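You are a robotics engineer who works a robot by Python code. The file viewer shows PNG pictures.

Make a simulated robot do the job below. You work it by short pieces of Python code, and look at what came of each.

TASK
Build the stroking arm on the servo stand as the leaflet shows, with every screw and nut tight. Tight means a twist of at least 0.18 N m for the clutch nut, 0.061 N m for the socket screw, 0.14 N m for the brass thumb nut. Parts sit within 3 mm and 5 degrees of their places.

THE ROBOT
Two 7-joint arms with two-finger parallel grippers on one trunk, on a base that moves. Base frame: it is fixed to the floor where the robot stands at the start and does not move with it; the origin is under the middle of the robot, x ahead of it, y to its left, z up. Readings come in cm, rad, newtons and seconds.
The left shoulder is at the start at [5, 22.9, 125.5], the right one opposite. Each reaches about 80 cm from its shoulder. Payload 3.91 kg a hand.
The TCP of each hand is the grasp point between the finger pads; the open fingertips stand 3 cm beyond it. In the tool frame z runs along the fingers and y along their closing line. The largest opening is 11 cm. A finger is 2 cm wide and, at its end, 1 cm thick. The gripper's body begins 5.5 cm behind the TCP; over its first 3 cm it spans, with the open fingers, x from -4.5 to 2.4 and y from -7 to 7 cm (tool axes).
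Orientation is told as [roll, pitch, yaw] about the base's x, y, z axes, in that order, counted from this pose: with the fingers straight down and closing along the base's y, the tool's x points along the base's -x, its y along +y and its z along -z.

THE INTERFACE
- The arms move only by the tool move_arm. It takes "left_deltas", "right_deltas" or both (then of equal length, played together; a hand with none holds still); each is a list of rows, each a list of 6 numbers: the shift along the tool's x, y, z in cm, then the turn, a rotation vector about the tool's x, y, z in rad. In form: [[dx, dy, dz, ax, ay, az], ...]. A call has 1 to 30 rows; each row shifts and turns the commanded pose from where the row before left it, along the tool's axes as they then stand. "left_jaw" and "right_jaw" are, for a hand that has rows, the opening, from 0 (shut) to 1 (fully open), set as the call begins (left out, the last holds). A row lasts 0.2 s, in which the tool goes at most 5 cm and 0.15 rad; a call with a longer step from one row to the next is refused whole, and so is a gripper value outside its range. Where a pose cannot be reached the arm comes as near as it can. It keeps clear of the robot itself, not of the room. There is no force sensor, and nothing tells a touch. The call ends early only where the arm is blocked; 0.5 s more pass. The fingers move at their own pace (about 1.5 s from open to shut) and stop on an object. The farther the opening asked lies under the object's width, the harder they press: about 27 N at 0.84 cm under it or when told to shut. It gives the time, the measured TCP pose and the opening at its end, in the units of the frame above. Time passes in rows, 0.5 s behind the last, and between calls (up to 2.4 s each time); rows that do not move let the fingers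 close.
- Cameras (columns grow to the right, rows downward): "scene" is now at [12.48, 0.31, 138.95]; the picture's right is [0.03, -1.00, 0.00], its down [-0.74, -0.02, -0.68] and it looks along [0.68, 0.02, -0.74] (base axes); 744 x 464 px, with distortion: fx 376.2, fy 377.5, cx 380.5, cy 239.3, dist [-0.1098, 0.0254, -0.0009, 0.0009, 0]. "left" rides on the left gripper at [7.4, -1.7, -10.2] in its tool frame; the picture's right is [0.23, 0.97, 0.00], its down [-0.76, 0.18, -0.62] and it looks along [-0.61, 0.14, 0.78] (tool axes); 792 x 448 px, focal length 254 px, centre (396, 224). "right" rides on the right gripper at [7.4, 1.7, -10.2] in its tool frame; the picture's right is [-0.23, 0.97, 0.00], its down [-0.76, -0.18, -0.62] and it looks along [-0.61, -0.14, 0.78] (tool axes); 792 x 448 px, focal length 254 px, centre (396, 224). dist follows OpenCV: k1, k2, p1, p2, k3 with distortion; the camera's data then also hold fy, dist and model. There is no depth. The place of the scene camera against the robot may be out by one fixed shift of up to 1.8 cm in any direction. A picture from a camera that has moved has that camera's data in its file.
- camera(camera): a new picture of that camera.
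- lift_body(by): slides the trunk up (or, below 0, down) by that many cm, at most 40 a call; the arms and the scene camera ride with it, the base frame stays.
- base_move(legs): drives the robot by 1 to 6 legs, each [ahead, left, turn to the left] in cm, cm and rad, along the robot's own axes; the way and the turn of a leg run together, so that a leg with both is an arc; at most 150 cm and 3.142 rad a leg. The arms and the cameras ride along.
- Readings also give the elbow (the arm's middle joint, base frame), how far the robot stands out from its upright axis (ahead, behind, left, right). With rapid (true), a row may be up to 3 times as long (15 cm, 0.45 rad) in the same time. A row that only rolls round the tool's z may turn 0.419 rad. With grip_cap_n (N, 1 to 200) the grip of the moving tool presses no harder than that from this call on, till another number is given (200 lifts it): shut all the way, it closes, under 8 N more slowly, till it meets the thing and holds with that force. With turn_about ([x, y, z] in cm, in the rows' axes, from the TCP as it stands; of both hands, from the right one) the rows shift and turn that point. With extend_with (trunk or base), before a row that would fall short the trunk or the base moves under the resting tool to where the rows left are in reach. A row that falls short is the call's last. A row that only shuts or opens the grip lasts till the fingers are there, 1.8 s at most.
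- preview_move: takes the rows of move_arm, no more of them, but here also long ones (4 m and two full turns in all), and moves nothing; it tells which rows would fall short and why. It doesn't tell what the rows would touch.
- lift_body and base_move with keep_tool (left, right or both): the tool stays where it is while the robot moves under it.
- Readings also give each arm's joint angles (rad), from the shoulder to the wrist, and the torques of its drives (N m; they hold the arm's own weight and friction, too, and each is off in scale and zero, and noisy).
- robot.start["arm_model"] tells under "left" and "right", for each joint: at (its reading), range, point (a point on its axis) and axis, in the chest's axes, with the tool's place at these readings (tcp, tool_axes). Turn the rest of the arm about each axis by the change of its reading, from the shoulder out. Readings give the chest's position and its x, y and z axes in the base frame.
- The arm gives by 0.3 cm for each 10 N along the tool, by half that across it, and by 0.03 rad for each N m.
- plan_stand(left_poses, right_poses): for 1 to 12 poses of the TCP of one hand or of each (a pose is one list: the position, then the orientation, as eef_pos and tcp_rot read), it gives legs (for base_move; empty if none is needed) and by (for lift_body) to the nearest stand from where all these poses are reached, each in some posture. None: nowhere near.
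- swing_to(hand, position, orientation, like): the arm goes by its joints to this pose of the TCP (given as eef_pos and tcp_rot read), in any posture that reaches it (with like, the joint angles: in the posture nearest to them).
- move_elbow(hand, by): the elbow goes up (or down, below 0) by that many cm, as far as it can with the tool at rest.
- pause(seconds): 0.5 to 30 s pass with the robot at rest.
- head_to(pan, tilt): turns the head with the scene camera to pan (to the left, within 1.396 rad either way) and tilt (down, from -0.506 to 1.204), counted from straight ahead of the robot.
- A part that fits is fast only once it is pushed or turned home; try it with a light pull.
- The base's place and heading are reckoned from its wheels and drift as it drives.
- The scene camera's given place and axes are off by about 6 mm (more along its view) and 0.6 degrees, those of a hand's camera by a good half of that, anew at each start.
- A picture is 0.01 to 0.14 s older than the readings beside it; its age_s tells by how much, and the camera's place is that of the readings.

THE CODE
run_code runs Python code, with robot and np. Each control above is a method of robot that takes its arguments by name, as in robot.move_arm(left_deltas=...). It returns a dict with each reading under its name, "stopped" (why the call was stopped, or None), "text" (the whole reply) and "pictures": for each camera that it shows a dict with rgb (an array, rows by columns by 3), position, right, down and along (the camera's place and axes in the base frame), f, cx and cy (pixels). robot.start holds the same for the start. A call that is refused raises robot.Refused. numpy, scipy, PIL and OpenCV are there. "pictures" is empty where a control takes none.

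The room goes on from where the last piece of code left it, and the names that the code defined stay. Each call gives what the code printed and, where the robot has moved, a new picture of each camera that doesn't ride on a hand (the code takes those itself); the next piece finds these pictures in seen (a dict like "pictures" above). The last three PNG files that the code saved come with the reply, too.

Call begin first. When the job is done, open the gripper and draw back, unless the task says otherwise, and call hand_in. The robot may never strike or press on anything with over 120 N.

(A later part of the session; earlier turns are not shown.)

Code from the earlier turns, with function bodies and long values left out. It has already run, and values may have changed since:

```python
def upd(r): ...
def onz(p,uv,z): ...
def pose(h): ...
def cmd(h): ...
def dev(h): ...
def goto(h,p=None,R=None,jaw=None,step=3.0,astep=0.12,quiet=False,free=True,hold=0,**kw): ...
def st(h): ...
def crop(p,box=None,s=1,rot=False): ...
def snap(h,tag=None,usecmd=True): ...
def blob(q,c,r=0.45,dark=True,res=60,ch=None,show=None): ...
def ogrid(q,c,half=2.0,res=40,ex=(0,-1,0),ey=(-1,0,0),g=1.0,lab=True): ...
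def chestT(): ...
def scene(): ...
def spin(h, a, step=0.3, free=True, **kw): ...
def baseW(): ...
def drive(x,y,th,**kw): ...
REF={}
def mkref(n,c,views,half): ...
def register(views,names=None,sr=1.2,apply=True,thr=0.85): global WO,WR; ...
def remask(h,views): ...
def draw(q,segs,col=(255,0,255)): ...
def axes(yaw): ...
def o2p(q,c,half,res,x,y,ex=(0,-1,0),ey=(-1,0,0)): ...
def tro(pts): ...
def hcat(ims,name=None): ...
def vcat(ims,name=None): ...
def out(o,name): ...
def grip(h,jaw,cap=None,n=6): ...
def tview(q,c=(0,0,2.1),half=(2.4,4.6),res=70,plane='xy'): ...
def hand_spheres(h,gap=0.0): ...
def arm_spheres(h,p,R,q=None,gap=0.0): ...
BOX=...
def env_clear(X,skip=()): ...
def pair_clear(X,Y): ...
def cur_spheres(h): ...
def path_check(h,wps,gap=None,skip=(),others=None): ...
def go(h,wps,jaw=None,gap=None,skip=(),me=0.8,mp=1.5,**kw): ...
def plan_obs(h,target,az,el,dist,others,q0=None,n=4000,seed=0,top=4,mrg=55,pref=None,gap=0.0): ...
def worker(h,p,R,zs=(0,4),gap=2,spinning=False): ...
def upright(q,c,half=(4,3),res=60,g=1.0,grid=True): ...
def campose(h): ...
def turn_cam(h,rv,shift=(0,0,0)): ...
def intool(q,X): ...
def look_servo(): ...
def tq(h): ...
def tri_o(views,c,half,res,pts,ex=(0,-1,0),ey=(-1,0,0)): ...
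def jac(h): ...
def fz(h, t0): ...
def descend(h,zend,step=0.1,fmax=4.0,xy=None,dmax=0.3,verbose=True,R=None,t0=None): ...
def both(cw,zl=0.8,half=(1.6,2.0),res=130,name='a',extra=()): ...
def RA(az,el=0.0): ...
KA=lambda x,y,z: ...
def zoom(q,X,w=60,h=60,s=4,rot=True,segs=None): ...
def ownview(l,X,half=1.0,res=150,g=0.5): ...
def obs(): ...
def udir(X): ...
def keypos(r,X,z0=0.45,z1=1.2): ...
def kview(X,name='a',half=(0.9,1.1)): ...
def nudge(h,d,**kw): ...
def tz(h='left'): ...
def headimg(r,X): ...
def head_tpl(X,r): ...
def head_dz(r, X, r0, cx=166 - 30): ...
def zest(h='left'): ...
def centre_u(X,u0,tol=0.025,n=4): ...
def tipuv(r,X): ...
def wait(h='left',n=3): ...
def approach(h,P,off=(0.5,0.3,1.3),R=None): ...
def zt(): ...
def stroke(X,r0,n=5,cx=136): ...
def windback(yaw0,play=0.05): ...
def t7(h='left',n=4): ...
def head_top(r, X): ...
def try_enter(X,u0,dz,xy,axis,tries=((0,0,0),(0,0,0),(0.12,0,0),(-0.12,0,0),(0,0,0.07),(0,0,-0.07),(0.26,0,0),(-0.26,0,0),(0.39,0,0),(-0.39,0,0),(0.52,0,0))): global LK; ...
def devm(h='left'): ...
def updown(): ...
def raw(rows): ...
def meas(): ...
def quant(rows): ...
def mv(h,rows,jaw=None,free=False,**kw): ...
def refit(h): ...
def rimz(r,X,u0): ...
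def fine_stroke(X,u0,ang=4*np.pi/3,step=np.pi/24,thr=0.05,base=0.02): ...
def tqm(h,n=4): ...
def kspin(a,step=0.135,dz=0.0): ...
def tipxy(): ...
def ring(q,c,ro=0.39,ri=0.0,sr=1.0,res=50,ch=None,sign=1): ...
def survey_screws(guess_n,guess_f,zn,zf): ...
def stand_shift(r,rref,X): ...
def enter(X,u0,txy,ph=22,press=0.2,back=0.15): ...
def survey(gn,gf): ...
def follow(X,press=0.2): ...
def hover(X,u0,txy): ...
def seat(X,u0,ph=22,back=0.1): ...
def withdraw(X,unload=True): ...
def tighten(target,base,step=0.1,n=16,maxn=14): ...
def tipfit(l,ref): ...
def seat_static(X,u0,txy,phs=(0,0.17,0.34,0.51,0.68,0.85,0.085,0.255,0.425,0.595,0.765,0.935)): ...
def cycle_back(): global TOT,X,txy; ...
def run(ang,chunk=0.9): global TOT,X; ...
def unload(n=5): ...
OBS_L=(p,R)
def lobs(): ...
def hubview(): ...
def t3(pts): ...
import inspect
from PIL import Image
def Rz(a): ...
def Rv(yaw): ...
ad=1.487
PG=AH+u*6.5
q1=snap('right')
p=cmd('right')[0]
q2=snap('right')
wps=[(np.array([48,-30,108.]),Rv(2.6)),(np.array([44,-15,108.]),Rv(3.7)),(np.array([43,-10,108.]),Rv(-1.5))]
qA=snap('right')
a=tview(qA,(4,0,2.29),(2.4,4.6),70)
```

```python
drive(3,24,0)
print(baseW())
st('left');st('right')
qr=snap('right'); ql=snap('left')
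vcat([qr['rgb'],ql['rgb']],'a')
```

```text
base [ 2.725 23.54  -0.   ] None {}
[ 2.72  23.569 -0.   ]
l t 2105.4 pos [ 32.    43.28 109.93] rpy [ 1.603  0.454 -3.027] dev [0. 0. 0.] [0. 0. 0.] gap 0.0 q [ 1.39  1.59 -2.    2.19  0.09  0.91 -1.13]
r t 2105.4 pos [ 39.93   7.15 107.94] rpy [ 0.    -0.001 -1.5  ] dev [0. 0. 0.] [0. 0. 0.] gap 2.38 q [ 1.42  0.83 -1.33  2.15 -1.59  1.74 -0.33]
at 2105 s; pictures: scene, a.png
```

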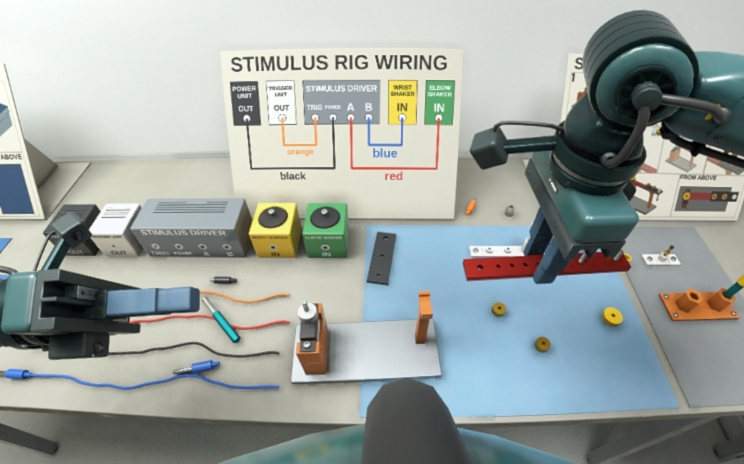

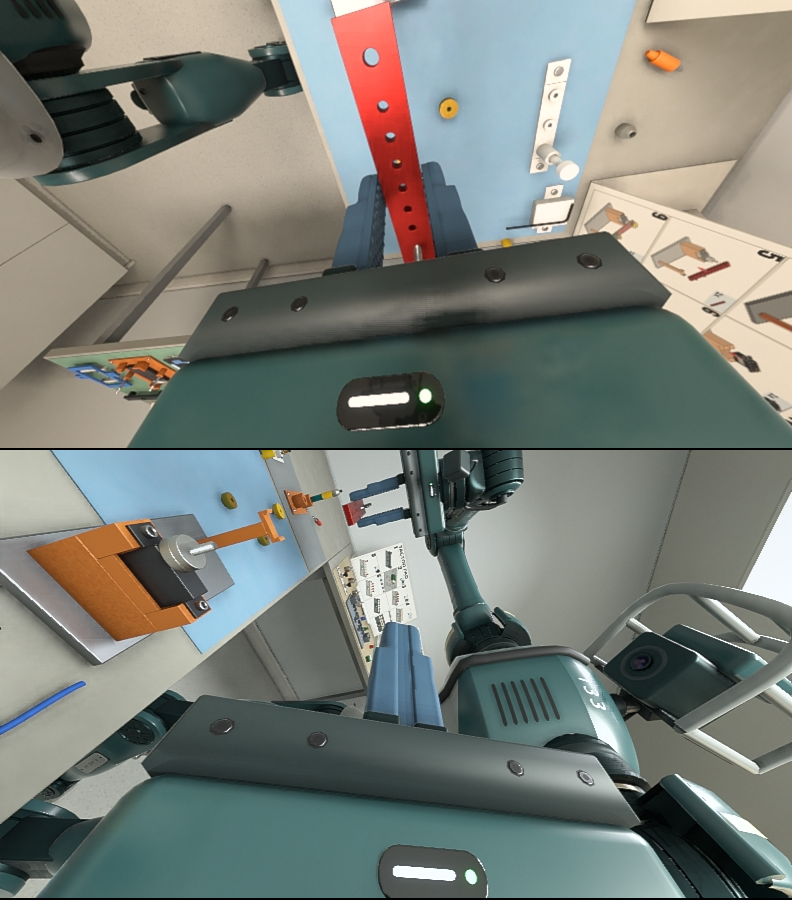

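```python
print({k:np.round(v[0] if isinstance(v,tuple) else (v['p'] if isinstance(v,dict) and 'p' in v else 0),2) for k,v in REF.items()})
views=[qr]
go('right',[(np.array([48,2,106.]),Rv(-1.5))]); views.append(snap('right'))
go('right',[(np.array([48,21,106.]),Rv(-1.5))]); views.append(snap('right'))
r=register(views,names=['rackL','rackR','keyL','pl1','pl2','pl3'],apply=False)
print(r)
vcat([v['rgb'] for v in views[1:]],'a')
```

```text
{'rackL': array([58.05,  8.11, 85.7 ]), 'rackR': array([58.42, -3.82, 85.78]), 'keyL': array([61.31, -8.57, 85.68]), 'bitL': array([ 56.63, -24.95,  85.93]), 'or1': array([ 48.41, -23.94,  86.08]), 'or2': array([ 44.81, -23.89,  86.09]), 'pl1': array([60.4 , 24.04, 85.75]), 'pl2': array([56.38, 24.55, 85.8 ]), 'pl3': array([52.51, 25.09, 85.84]), 'mat': array([ 64.74, -18.11,  85.17]), 'stand': array([44.29, 16.94, 86.44]), 'Hf': array([42.37, 33.86, 93.66]), 'Hn': array([36.87, 33.84, 93.64])}
env 13.1 brush | other arm 26.9 | ik 0.00 q [ 1.4   0.86 -1.35  1.85 -1.66  1.69 -0.66] | every row is in reach
r t 2106.7 pos [ 47.95   2.05 106.03] rpy [ 0.002 -0.001 -1.5  ] dev [-0.03  0.03  0.01] [-0.    -0.001 -0.   ] gap 2.38 q [ 1.39  0.86 -1.34  1.85 -1.66  1.69 -0.66]
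env 7.0 post | other arm 18.5 | ik 0.00 q [ 1.43  0.32 -1.39  1.63 -1.7   1.71 -0.35] | every row is in reach
r t 2108.6 pos [ 48.17  21.04 105.95] rpy [ 0.    -0.002 -1.502] dev [ 0.11  0.03 -0.02] [-0.001 -0.    -0.001] gap 2.38 q [ 1.42  0.31 -1.39  1.62 -1.71  1.71 -0.35]
reg [-0.051 -0.263  0.   ] n 3 res [('rackL', [0.11, -0.01]), ('rackL', [-0.02, -0.0]), ('rackL', [0.0, 0.01])]
[-0.051 -0.263  0.   ]
at 2109 s; pictures: scene, a.png
```

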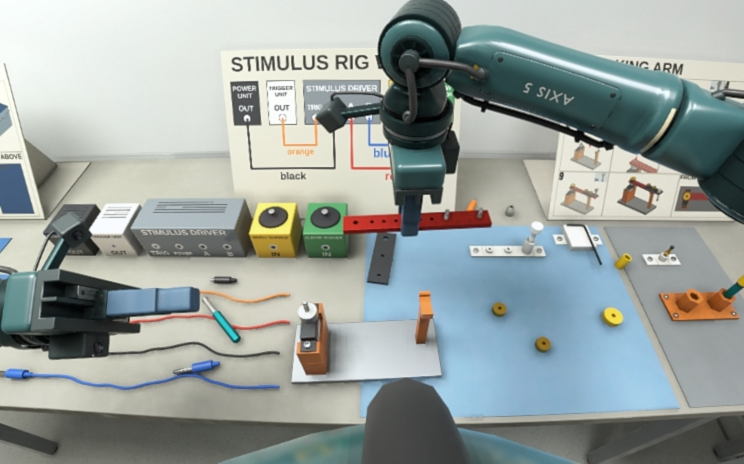

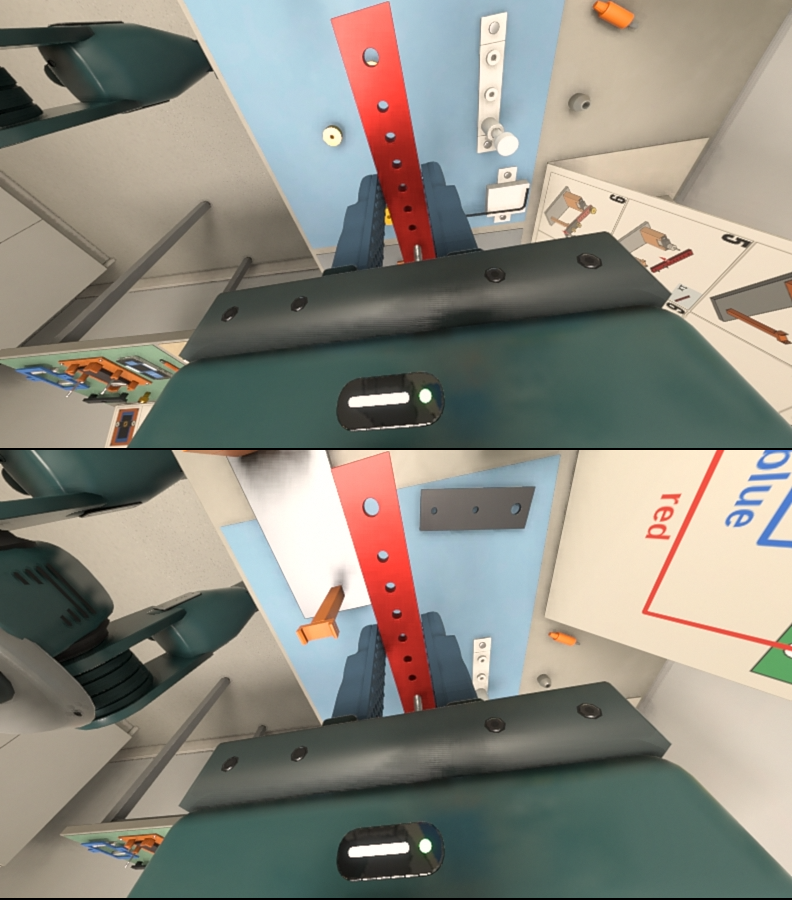

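```python
register(views,names=['rackL','rackR','keyL','pl1','pl2','pl3'],apply=True)
print(OBS_L)
pL,RL=OBS_L[0],OBS_L[1]
go('left',[(pL+[0,2,8],RL),(pL,RL)])
V=[]
for p in [(45,29,104.5),(35.5,25.5,104.5)]:
    go('right',[(np.array(p),Rv(-1.5))]); V.append(snap('right'))
ql=snap('left')
vcat([v['rgb'] for v in V]+[ql['rgb']],'a')
```

```text
reg [-0.051 -0.263  0.   ] n 3 res [('rackL', [0.11, -0.01]), ('rackL', [-0.02, -0.0]), ('rackL', [0.0, 0.01])]
(array([32.224, 41.634, 97.783]), array([[ 0.892, -0.442,  0.094],
       [ 0.098, -0.014, -0.995],
       [ 0.441,  0.897,  0.031]]))
env 3.4 tower | other arm 19.3 | ik 0.00 q [ 1.11  1.27 -2.09  1.92  0.29  0.96 -1.58] | every row is in reach
l t 2110.5 pos [32.07 41.6  97.68] rpy [ 1.607  0.455 -3.037] dev [-0.1  -0.02 -0.06] [-0.001  0.001 -0.004] gap 0.0 q [ 1.1   1.27 -2.07  1.91  0.28  0.96 -1.57]
env 4.2 tower | other arm 13.7 | ik 0.00 q [ 1.4   0.1  -1.43  1.55 -1.74  1.69 -0.21] | every row is in reach
r t 2111.5 pos [ 45.11  29.13 104.36] rpy [ 0.    -0.002 -1.502] dev [ 0.06  0.11 -0.1 ] [-0.001 -0.    -0.001] gap 2.38 q [ 1.4   0.1  -1.43  1.54 -1.74  1.69 -0.22]
env 4.6 tower | other arm 12.2 | ik 0.00 q [ 1.36  0.23 -1.44  1.98 -1.73  1.73  0.09] | every row is in reach
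r t 2112.8 pos [ 35.54  25.54 104.58] rpy [ 0.    -0.001 -1.5  ] dev [0.03 0.03 0.06] [-0.001 -0.     0.   ] gap 2.38 q [ 1.37  0.23 -1.44  1.98 -1.72  1.73  0.09]
at 2113 s; pictures: scene, a.png
```

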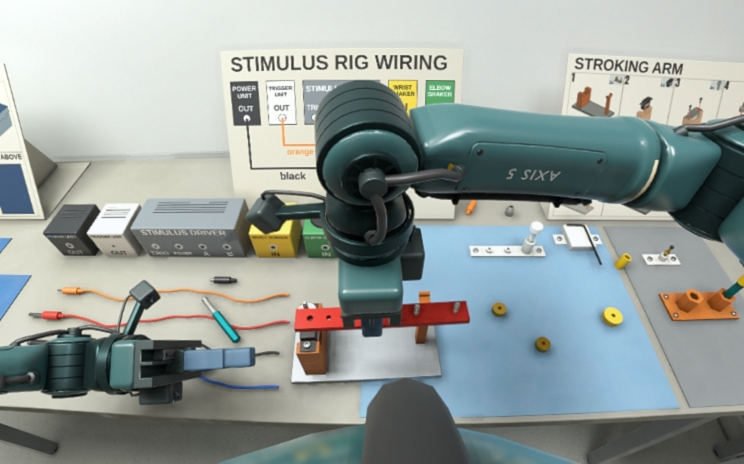

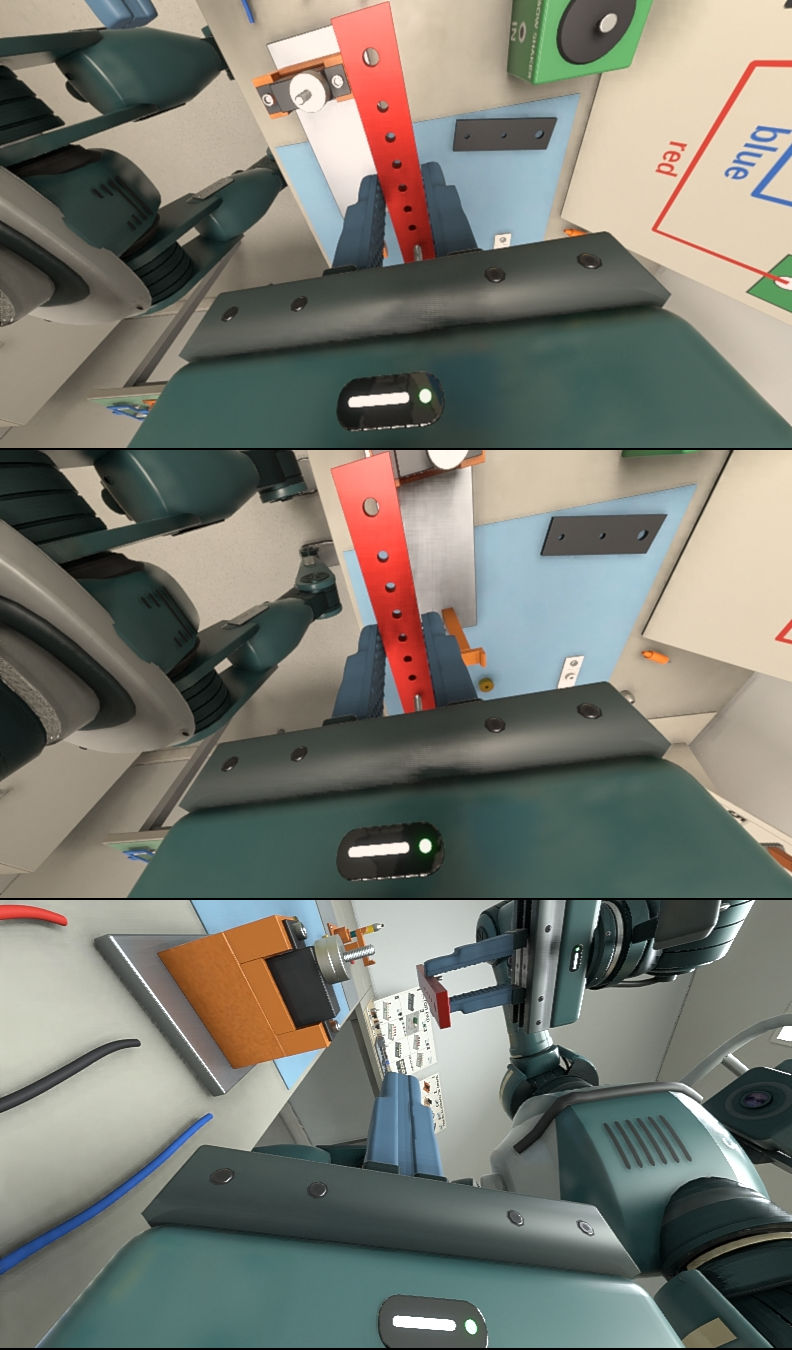

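```python
V2=[]
for p in [(35.0,30,104.5),(35.5,16,103.5),(45.5,16,103.5)]:
    go('right',[(np.array(p),Rv(-1.5))]); V2.append(snap('right'))
ims=[ogrid(V[0],np.array([39.41,33.81,96.1]),3,60),ogrid(V2[0],np.array([39.41,33.81,96.1]),3,60),ogrid(V2[1],np.array([40.4,18.8,96.9]),3,60),ogrid(V2[2],np.array([40.4,18.8,96.9]),3,60)]
ims2=[ogrid(V[0],np.array([39.41,33.81,98.0]),3,60),ogrid(V2[0],np.array([39.41,33.81,98.0]),3,60),ogrid(V2[1],np.array([40.4,18.8,96.1]),3,60),ogrid(V2[2],np.array([40.4,18.8,96.1]),3,60)]
vcat([hcat([np.array(i) for i in ims]),hcat([np.array(i) for i in ims2])],'a')
```

```text
env 3.5 tower | other arm 8.3 | ik 0.00 q [ 1.37  0.08 -1.45  1.86 -1.73  1.72  0.12] | every row is in reach
r t 2113.7 pos [ 35.06  30.01 104.62] rpy [ 0.    -0.001 -1.5  ] dev [0.04 0.01 0.1 ] [-0.001 -0.    -0.   ] gap 2.38 q [ 1.38  0.08 -1.45  1.86 -1.73  1.73  0.12]
env 3.8 post | other arm 10.9 | ik 0.00 q [ 1.33  0.56 -1.43  2.2  -1.73  1.7  -0.03] | every row is in reach
r t 2115.2 pos [ 35.4   15.97 103.43] rpy [ 0.     0.001 -1.5  ] dev [-0.08 -0.02 -0.06] [ 0.001  0.    -0.   ] gap 2.38 q [ 1.34  0.56 -1.43  2.2  -1.73  1.7  -0.02]
env 3.6 post | other arm 20.4 | ik 0.00 q [ 1.37  0.51 -1.42  1.83 -1.73  1.67 -0.33] | every row is in reach
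r t 2116.5 pos [ 45.51  15.94 103.66] rpy [ 0.002 -0.001 -1.5  ] dev [ 0.01 -0.06  0.15] [-0.001 -0.002 -0.   ] gap 2.38 q [ 1.37  0.5  -1.42  1.83 -1.73  1.67 -0.33]
at 2116 s; pictures: scene, a.png
```

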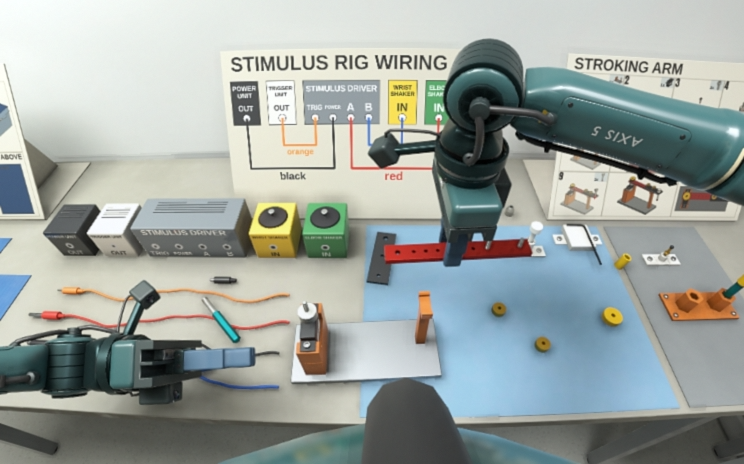

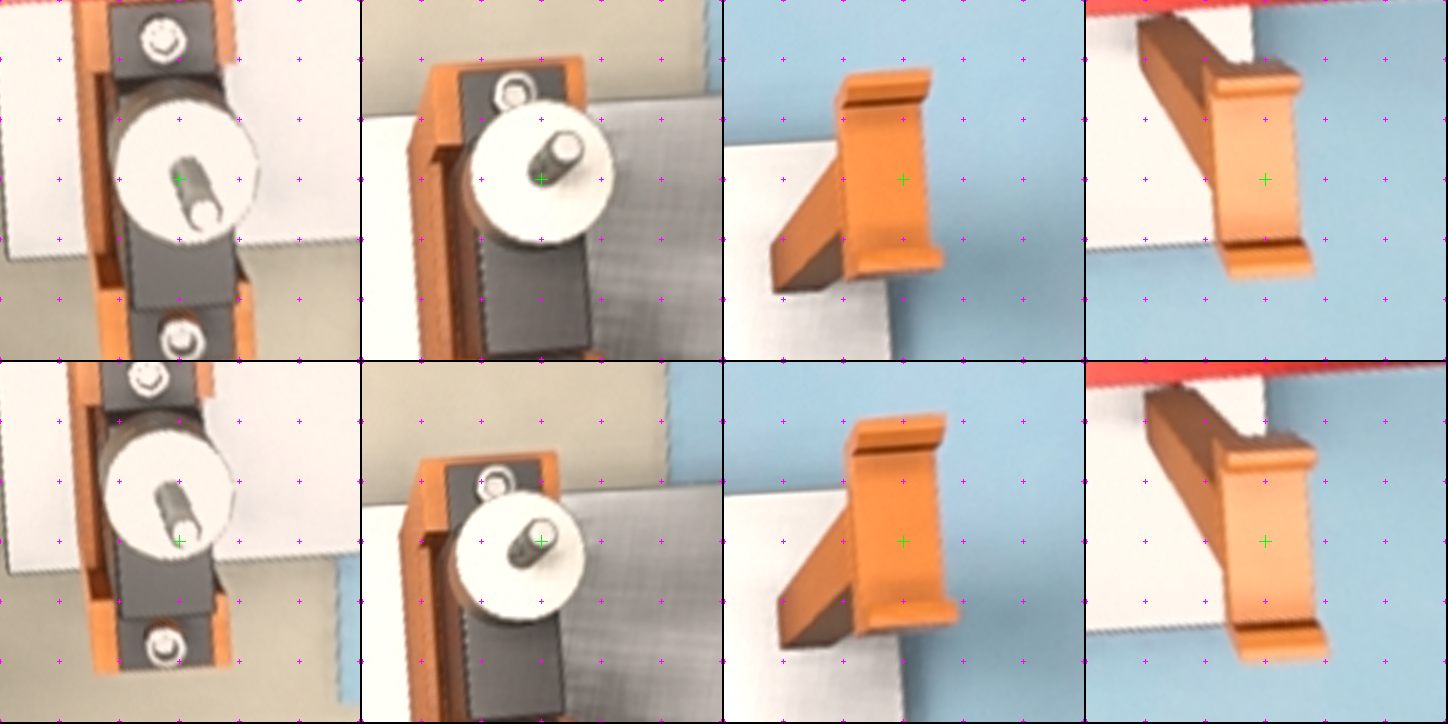

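```python
STUD=np.array([39.55,33.76,98.0]); FORK=np.array([40.52,18.93,96.9])
ya=-np.pi/2+0.066
RA=Rv(ya)
def hole_in_tool(q,uv,zt):
    # ray-plane in tool frame
    p,R=q['T']
    X=onz(q,uv,p[2]-zt)
    return R.T@(X-p)
print(hole_in_tool(qA,(371,57),2.29), hole_in_tool(qA,(403,188),2.29))
hT=hole_in_tool(qA,(371,57),2.29)
PA=STUD-RA@np.array([6.49,hT[1],0]); PA[2]=101.5
go('right',[(PA+[0.5,0.3,2.5],RA)])
approach('right',PA)
def look_arm():
    q=snap('right'); l=snap('left')
    z=q['T'][0][2]-2.29
    a=ogrid(q,np.array([STUD[0],STUD[1],z]),1.6,140,g=0.5)
    b=upright(l,np.array([STUD[0],STUD[1],97.8]),(3.0,2.0),112,g=0.5)
    return q,l,hcat([np.array(a),np.array(b)],'a')
q,l,im=look_arm()
print(pose('right')[0]-PA)
```

```text
Traceback (most recent call last):
  File "code151", line 9, in <module>
    print(hole_in_tool(qA,(371,57),2.29), hole_in_tool(qA,(403,188),2.29))
          ~~~~~~~~~~~~^^^^^^^^^^^^^^^^^^
  File "code151", line 6, in hole_in_tool
    p,R=q['T']
    ^^^
ValueError: too many values to unpack (expected 2)
at 2116 s; pictures: none, as the robot has not moved
```

```python
print(qA['T'])
def Tq(q):
    T=np.array(q['T']); return T[:3,3],T[:3,:3]
def hole_in_tool(q,uv,zt):
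    p,R=Tq(q)
    X=onz(q,uv,p[2]-zt)
    return R.T@(X-p)
print(hole_in_tool(qA,(371,57),2.29), hole_in_tool(qA,(403,188),2.29))
hT=hole_in_tool(qA,(371,57),2.29)
PA=STUD-RA@np.array([6.49,hT[1],0]); PA[2]=101.5
go('right',[(PA+[0.5,0.3,2.5],RA)])
approach('right',PA)
def look_arm():
    q=snap('right'); l=snap('left')
    z=Tq(q)[0][2]-2.29
    a=ogrid(q,np.array([STUD[0],STUD[1],z]),1.6,140,g=0.5)
    b=upright(l,np.array([STUD[0],STUD[1],97.8]),(3.0,2.0),112,g=0.5)
    return q,l,hcat([np.array(a),np.array(b)],'a')
q,l,im=look_arm()
print(pose('right')[0]-PA)
```

```text
[[ -0.07    0.998  -0.     42.947]
 [  0.998   0.07   -0.002 -10.026]
 [ -0.002  -0.001  -1.    108.003]
 [  0.      0.      0.      1.   ]]
[6.48  0.097 2.28 ] [-0.072  0.08   2.29 ]
env 3.5 post | other arm 11.9 | ik 0.00 q [ 1.38  0.17 -1.44  1.76 -1.74  1.7  -0.06] | every row is in reach
r t 2117.9 pos [ 40.42  27.55 103.98] rpy [ 0.002  0.004 -1.503] dev [ 0.03 -0.03 -0.02] [ 0.004 -0.002  0.001] gap 2.38 q [ 1.38  0.17 -1.44  1.76 -1.74  1.7  -0.06]
[ 0.136 -0.037  0.1  ]
at 2121 s; pictures: scene, a.png
```

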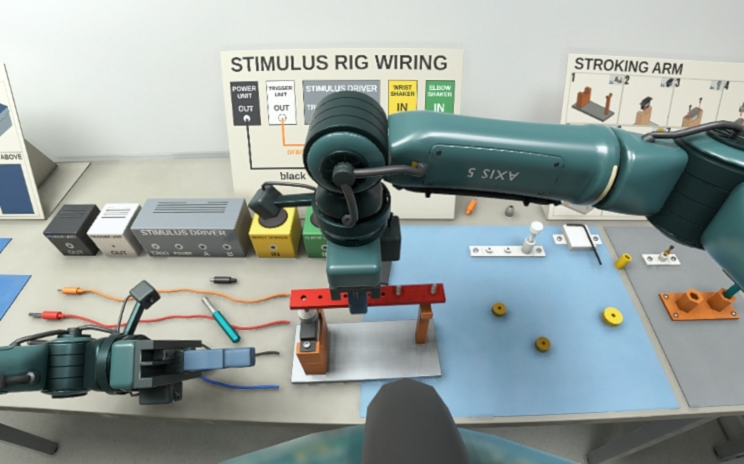

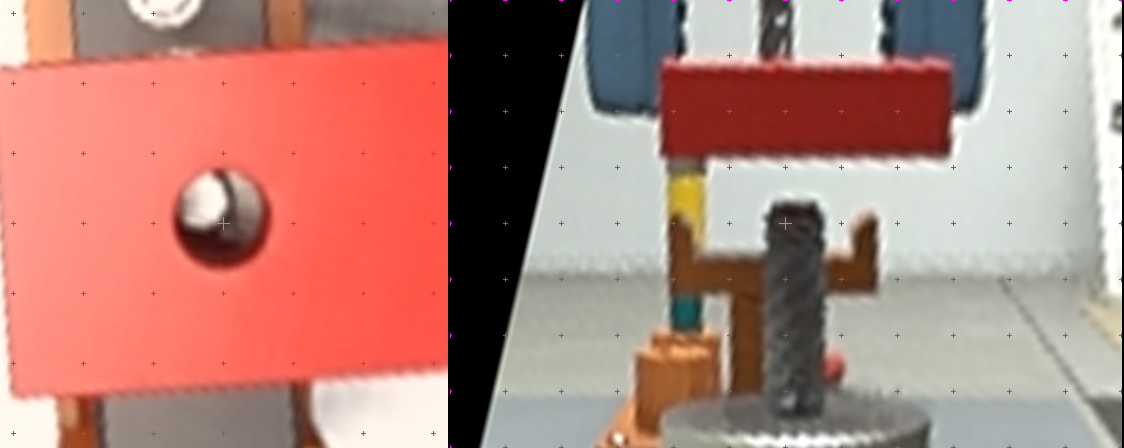

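```python
print(l['position'],q['position'])
descend('right',100.5,step=0.1,fmax=3.0)
q,l,im=look_arm()
print(pose('right')[0]-PA, dev('right'))
```

```text
[38.666 52.507 99.137] [ 40.826  34.739 112.145]
descend [(101.4, 101.59, -0.0), (101.3, 101.36, -0.1), (101.2, 101.17, -0.5), (101.1, 101.12, 0.0), (101.0, 100.92, 0.6), (100.9, 100.9, 0.7), (100.8, 100.76, 0.1), (100.7, 100.77, 0.6), (100.6, 100.76, 1.4), (100.5, 100.57, -0.9), (100.5, 100.59, -1.8)]
[ 0.009 -0.01  -0.91 ] (array([ 0.006, -0.014,  0.09 ]), array([0.005, 0.002, 0.004]))
at 2125 s; pictures: scene, a.png
```

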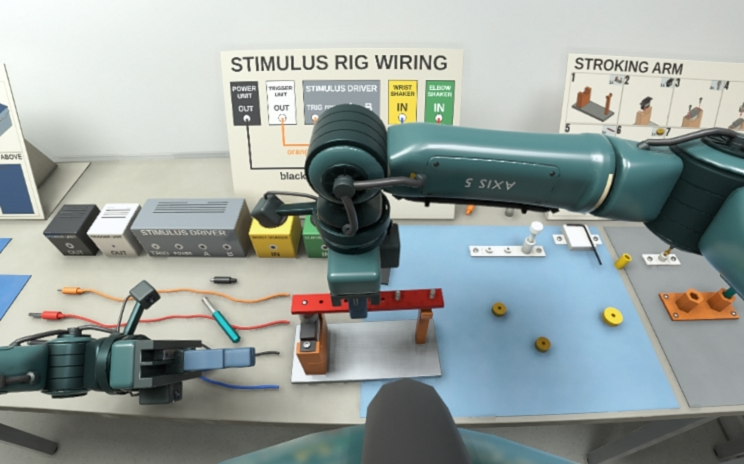

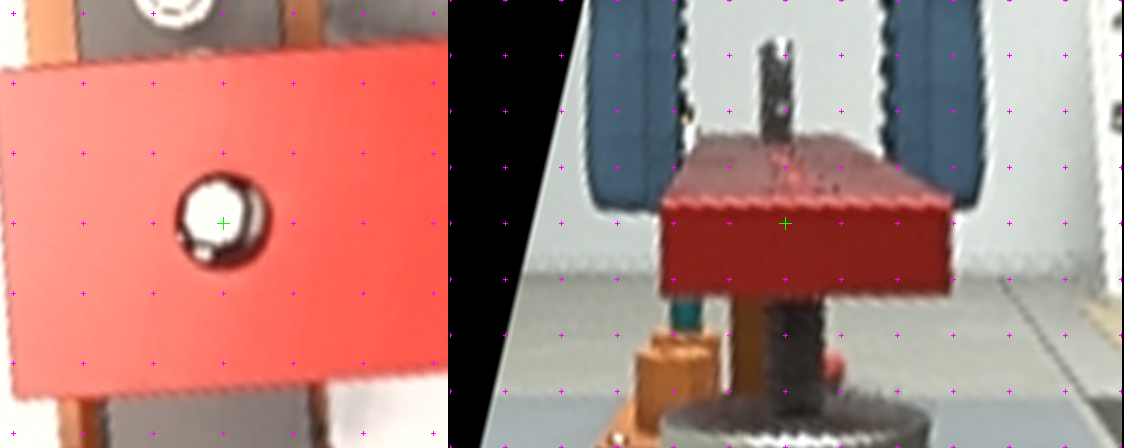

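```python
descend('right',99.1,step=0.1,fmax=3.5)
q,l,im=look_arm()
print(pose('right')[0]-PA, dev('right'))
s=scene()
b=crop(s,(280,260,470,380),6)
vcat([im,np.array(b)],'a')
```

```text
descend [(100.4, 100.6, -0.0), (100.3, 100.35, 0.2), (100.2, 100.32, -0.5), (100.1, 100.15, 0.8), (100.0, 100.11, 0.5), (99.9, 99.87, -0.7), (99.8, 99.86, 0.1), (99.7, 99.75, -1.2), (99.6, 99.72, -0.8), (99.5, 99.44, -2.8), (99.4, 99.42, -0.3), (99.3, 99.22, 0.4), (99.2, 99.22, 2.6), (99.1, 99.22, 5.1)]
[-0.026  0.126 -2.28 ] (array([-0.029,  0.122,  0.12 ]), array([-0.001,  0.001,  0.004]))
at 2131 s; pictures: scene, a.png
```

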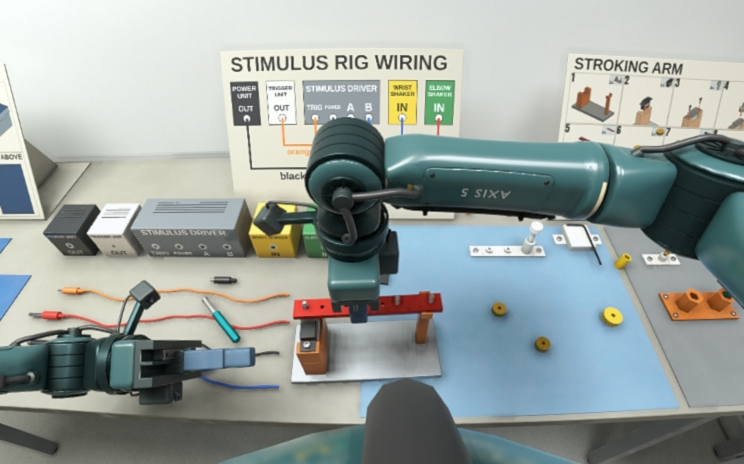

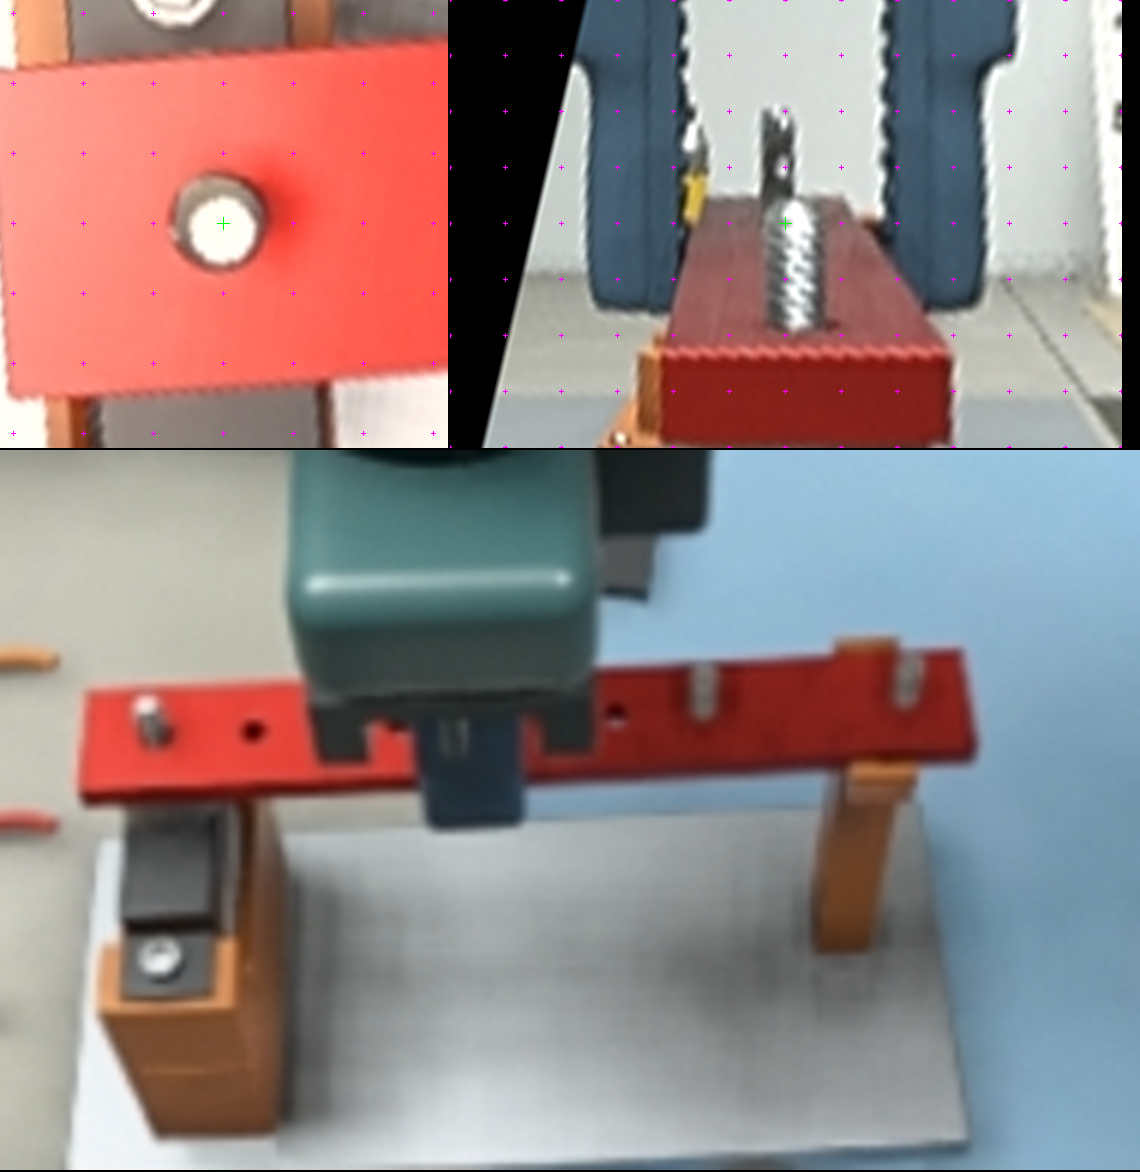

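```python
nudge('right',[0,0,0.1])
grip('right',0.4,None,6)
p=cmd('right')[0]
goto('right',p+[0,0,2.5],step=1.0)
q=snap('right'); l=snap('left')
b=upright(l,np.array([STUD[0],STUD[1],97.0]),(3.0,2.5),112,g=0.5)
s=scene()
c=crop(s,(280,260,470,380),4.5)
hcat([np.array(b),np.array(c)],'a')
```

```text
r t 2133.5 pos [39.88 27.1  99.24] rpy [-0.001 -0.001 -1.5  ] dev [-0.   -0.18  0.04] [-0.001  0.001  0.004] gap 4.37 q [ 1.31  0.18 -1.52  1.76 -1.83  1.62 -0.07]
r t 2134.5 pos [ 39.87  27.29 101.68] rpy [-0.001  0.    -1.5  ] dev [-0.01  0.01 -0.02] [-0.     0.001  0.004] gap 4.37 q [ 1.35  0.18 -1.48  1.78 -1.78  1.66 -0.06]
at 2134 s; pictures: scene, a.png
```

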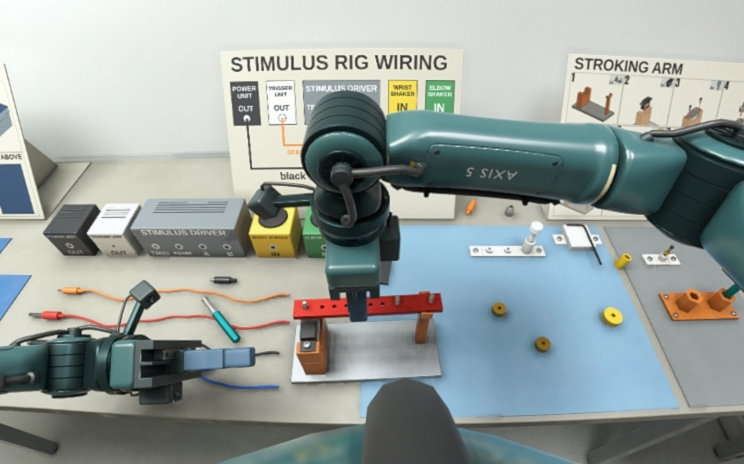

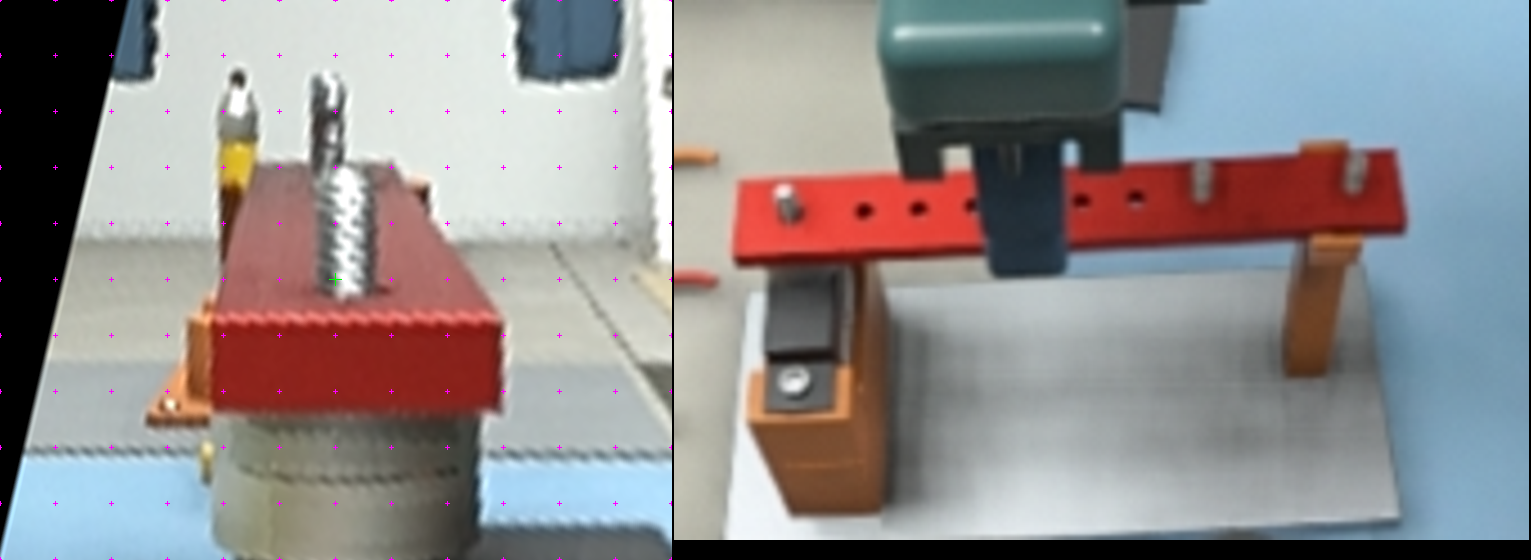

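```python
print(BOX)
goto('right',np.array([40,27.3,106.]),step=2)
qa=snap('right')
go('right',[(np.array([41,15,106.]),Rv(-1.5))]); qb=snap('right')
YN=np.array([44.59,-12.09,86.6])
go('right',[(np.array([44.6,-8,104.]),Rv(-1.5)),(np.array([YN[0],YN[1],94.]),Rv(-1.5))],jaw=0.5)
qy1=snap('right')
vcat([qa['rgb'],qb['rgb'],qy1['rgb']],'a')
```

```text
{'bench': ([29, -120, 80], [86, 150, 85.2]), 'plate': ([34.2, 16.6, 85], [44.4, 37.3, 86.5]), 'tower': ([34.7, 32.0, 85], [42.1, 35.5, 98.1]), 'post': ([38.7, 17.9, 85], [42.2, 19.7, 97]), 'rig': ([54, 27, 85], [66, 90, 92.5]), 'cables': ([30, 38, 85], [54, 90, 86.6]), 'brush': ([57, -2.6, 85], [60, 0, 92]), 'pen': ([45.6, -33.8, 85], [47.6, -31.7, 99]), 'wall': ([86, -200, 0], [100, 200, 300])}
r t 2135.6 pos [ 40.05  27.22 106.05] rpy [-0.001 -0.001 -1.5  ] dev [ 0.05 -0.08  0.05] [-0.001  0.001  0.004] gap 4.37 q [ 1.42  0.17 -1.42  1.78 -1.7   1.73 -0.05]
env 5.9 post | other arm 14.5 | ik 0.00 q [ 1.39  0.57 -1.37  2.03 -1.67  1.72 -0.21] | every row is in reach
r t 2137.2 pos [ 41.01  15.02 105.84] rpy [-0.001  0.    -1.5  ] dev [ 0.02  0.02 -0.15] [-0.     0.001 -0.   ] gap 4.37 q [ 1.39  0.57 -1.38  2.02 -1.67  1.72 -0.2 ]
env 5.7 bench | other arm 25.6 | ik 0.00 q [ 1.14  1.22 -1.44  1.83 -1.79  1.34 -1.02] | every row is in reach
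r t 2140.7 pos [ 44.56 -11.99  94.02] rpy [-0.003  0.    -1.5  ] dev [-0.02  0.09  0.01] [-0.     0.003 -0.   ] gap 5.47 q [ 1.1   1.21 -1.39  1.82 -1.8   1.36 -1.02]
at 2141 s; pictures: scene, a.png
```

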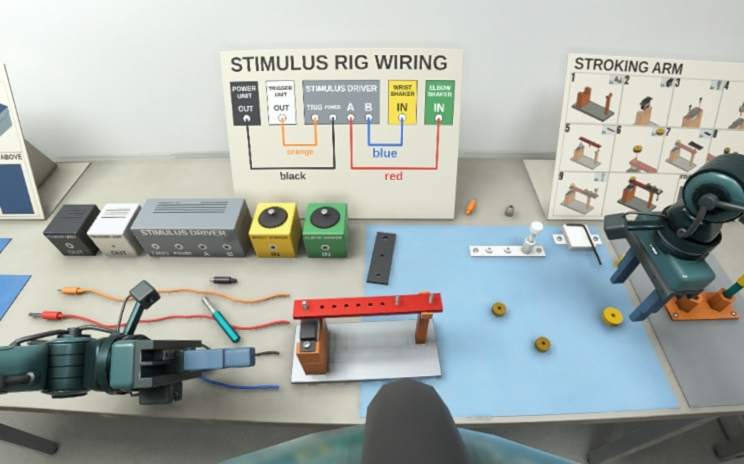

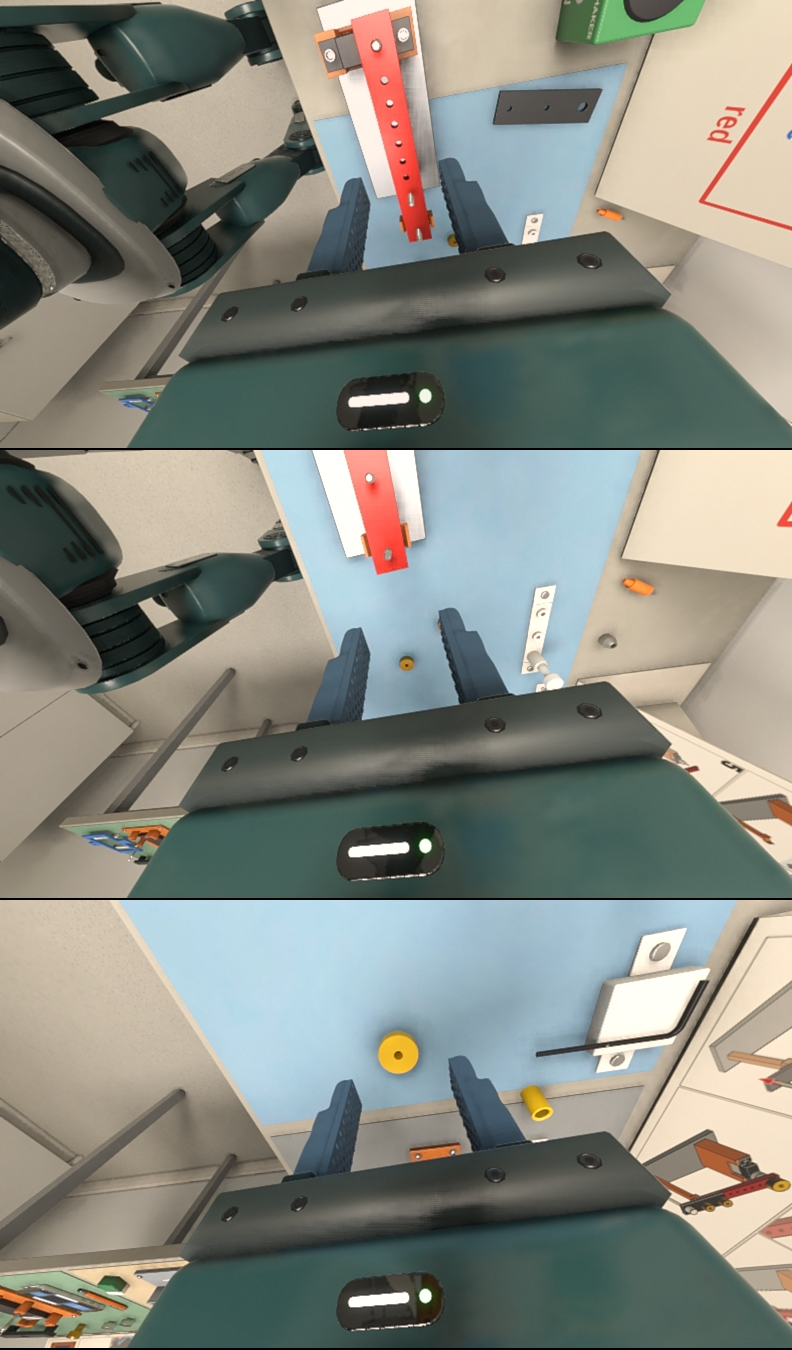

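```python
approach('right',np.array([YN[0],YN[1],88.6]))
st('right')
S=[]
def nut_tool(q,zt,guess=(0,0),r=0.26,show=None):
    p,R=Tq(q)
    c=p+R@np.array([guess[0],guess[1],zt])
    b=blob(q,c,r=0.45,dark=True)
    return b
S.append(snap('right'))
for i in range(3):
    spin('right',1.2,step=0.4); S.append(snap('right')); st('right')
ims=[np.array(tview(q,(0,0,2.0),(2.0,2.0),95)) for q in S]
hcat(ims,'a')
```

```text
r t 2144.3 pos [ 44.62 -12.09  88.47] rpy [-0.001  0.    -1.5  ] dev [ 0.04 -0.01 -0.13] [-0.     0.001 -0.   ] gap 5.47 q [ 1.02  1.16 -1.46  1.73 -1.86  1.23 -1.03]
Traceback (most recent call last):
  File "code157", line 9, in <module>
    S.append(snap('right'))
             ~~~~^^^^^^^^^
  File "code22", line 32, in snap
    q=cam(h); q['cmd']=cmd(h); q['tag']=tag; q['A']=TR[h]['A'].copy(); q['tr']=TR[h]
  File "code13", line 13, in cam
    if c!='scene' : q['tcp']=pose(c); q['q']=S['last'][c+'_joint angles']
                             ~~~~^^^
  File "code13", line 6, in pose
    r=S['last']; return toW(r[h+'_eef_pos']), WR.T@rpy2R(r[h+'_tcp_rot'])
      ~^^^^^^^^
TypeError: list indices must be integers or slices, not str
at 2144 s; pictures: scene
```

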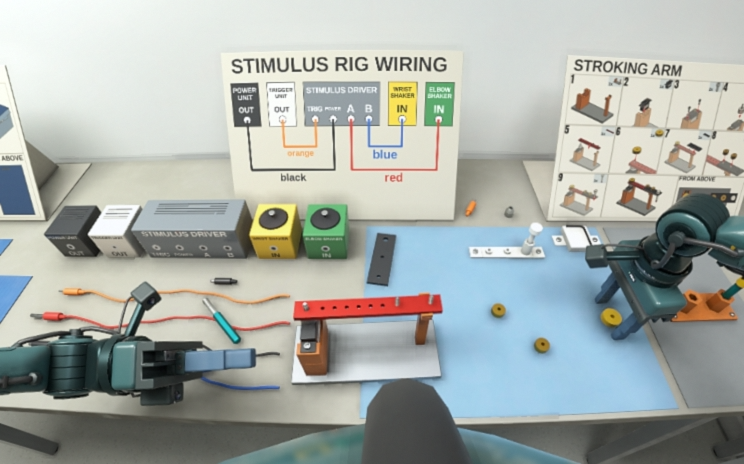

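```python
import types,dis
G=globals()
used={}
def walk(co):
    for ins in dis.get_instructions(co):
        if ins.opname in('LOAD_GLOBAL','STORE_GLOBAL'): yield ins.argval
    for c in co.co_consts:
        if isinstance(c,types.CodeType): yield from walk(c)
for n,f in list(G.items()):
    if isinstance(f,types.FunctionType) and f.__globals__ is G:
        for g in set(walk(f.__code__)):
            if g in G: used.setdefault(g,[]).append(n)
for g,v in used.items():
    x=G[g]
    if isinstance(x,types.FunctionType):
        if g in('Rz','Rv','Tq','hole_in_tool','walk'): print('FUNC',g,v)
    elif not isinstance(x,types.ModuleType): print(g,type(x).__name__,v[:8])
def skeys(co):
    L=list(dis.get_instructions(co))
    for i,ins in enumerate(L):
        if ins.opname=='LOAD_GLOBAL' and ins.argval=='S': yield (L[i+1].argval,L[i+2].opname)
    for c in co.co_consts:
        if isinstance(c,types.CodeType): yield from skeys(c)
for n in used['S']: print(n,list(skeys(G[n].__code__)))
```

```text
Rot type ['rpy2R', 'R2rpy', 'rows_between', 'camtool', 'refit', 'dev', 'dT', 'avgT']
R0 ndarray ['rpy2R', 'R2rpy']
S list ['upd', 'pose', 'cam', 'st', 'goto', 'snap', 'chestT', 'ik']
WR ndarray ['pose', 'toW', 'fromW', 'picW', 'chestT', 'baseW', 'register']
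robot Robot ['cam', 'prev', 'drive', 'path_check', 't7', 'raw', '_mv', 'tqm']
BL ndarray ['rectify']
LUP ndarray ['rectify']
ex ndarray ['rectify', 'tro']
WO ndarray ['toW', 'fromW', 'register']
TR dict ['epoch', 'refit', 'cmd', 'snap', 'register', '_mv']
MOUNT dict ['snap', 'lookR', 'plan_obs', 'campose']
MASK dict ['vis']
HALF dict ['collect']
FE dict ['collect', 'BA']
NOM dict ['BA', 'toolT']
AM dict ['fk', 'ik']
SC ndarray ['scene']
KEYS set ['drive', '_mv']
REF dict ['mkref', 'register']
ey ndarray ['tro']
vs list ['tro']
BOX dict ['env_clear']
OTHER dict ['path_check']
c ndarray ['look_servo']
Hn ndarray ['look_servo']
TW ndarray ['fz']
Tt ndarray ['KA']
RO dict ['obs', 'udir']
LK float ['try_enter', 'enter', 'follow', 'hover', 'seat', 'withdraw', 'seat_static']
TIP ndarray ['enter', 'kspin', 'tipxy', 'hover']
RREF dict ['tighten', 'withdraw']
X ndarray ['tighten', 'cycle_back']
base float ['seat', 'withdraw', 'run', 'unload']
TOT float ['run', 'cycle_back']
X0 ndarray ['cycle_back']
u0 float ['cycle_back']
txy ndarray ['cycle_back']
LO dict ['lobs']
SP ndarray ['hubview']
AV list ['t3']
FUNC Rz ['Rv']
FUNC Tq ['hole_in_tool', 'look_arm', 'nut_tool']
STUD ndarray ['look_arm']
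FUNC walk ['walk']
upd [('last', 'STORE_SUBSCR')]
pose [('last', 'BINARY_SUBSCR')]
cam [('last', 'BINARY_SUBSCR')]
st [('last', 'BINARY_SUBSCR')]
goto [('bad', 'STORE_SUBSCR'), ('bad', 'BINARY_SUBSCR')]
snap [('last', 'BINARY_SUBSCR')]
chestT [('last', 'BINARY_SUBSCR')]
ik [('last', 'BINARY_SUBSCR')]
baseW [('last', 'BINARY_SUBSCR')]
cur_spheres [('last', 'BINARY_SUBSCR'), ('last', 'BINARY_SUBSCR')]
path_check [('last', 'BINARY_SUBSCR'), ('last', 'BINARY_SUBSCR')]
tq [('last', 'BINARY_SUBSCR')]
jac [('last', 'BINARY_SUBSCR')]
tz [('last', 'BINARY_SUBSCR'), ('last', 'BINARY_SUBSCR')]
zest [('last', 'BINARY_SUBSCR')]
zt [('last', 'BINARY_SUBSCR')]
windback [('last', 'BINARY_SUBSCR')]
stroke [('last', 'BINARY_SUBSCR'), ('last', 'BINARY_SUBSCR')]
fine_stroke [('last', 'BINARY_SUBSCR'), ('last', 'BINARY_SUBSCR')]
_mv [('bad', 'STORE_SUBSCR')]
tighten [('last', 'BINARY_SUBSCR'), ('last', 'BINARY_SUBSCR')]
hover [('tfree', 'STORE_SUBSCR')]
withdraw [('tfree', 'BINARY_SUBSCR'), ('tfree', 'BINARY_SUBSCR')]
cycle_back [('last', 'BINARY_SUBSCR')]
at 2144 s; pictures: none, as the robot has not moved
```

```python
S={'bad':None}
rr=robot.pause(seconds=0.5)
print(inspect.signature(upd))
upd(rr)
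st('right'); st('left'); print(cmd('right')[0])
SN=[snap('right')]
for i in range(3):
    spin('right',1.2,step=0.4); SN.append(snap('right')); st('right')
ims=[np.array(tview(q,(0,0,1.9),(2.0,2.0),95)) for q in SN]
hcat(ims,'a')
```

```text
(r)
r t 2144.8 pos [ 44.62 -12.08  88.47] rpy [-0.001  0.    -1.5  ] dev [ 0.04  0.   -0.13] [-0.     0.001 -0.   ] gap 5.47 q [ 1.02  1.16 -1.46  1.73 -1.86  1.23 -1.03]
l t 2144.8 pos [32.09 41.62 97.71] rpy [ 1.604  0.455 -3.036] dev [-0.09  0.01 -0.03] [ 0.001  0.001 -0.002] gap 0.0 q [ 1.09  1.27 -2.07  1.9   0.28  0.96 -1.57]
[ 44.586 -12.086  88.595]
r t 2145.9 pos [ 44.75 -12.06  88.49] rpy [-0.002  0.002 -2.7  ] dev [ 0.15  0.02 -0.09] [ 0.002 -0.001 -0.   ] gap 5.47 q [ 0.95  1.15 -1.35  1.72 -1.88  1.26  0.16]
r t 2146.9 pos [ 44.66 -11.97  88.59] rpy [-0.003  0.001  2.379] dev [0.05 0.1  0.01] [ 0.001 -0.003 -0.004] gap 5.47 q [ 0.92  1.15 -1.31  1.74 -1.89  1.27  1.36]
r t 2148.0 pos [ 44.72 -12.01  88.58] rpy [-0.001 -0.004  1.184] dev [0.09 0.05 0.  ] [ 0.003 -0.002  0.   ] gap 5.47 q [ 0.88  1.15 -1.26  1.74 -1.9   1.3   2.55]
at 2148 s; pictures: scene, a.png
```

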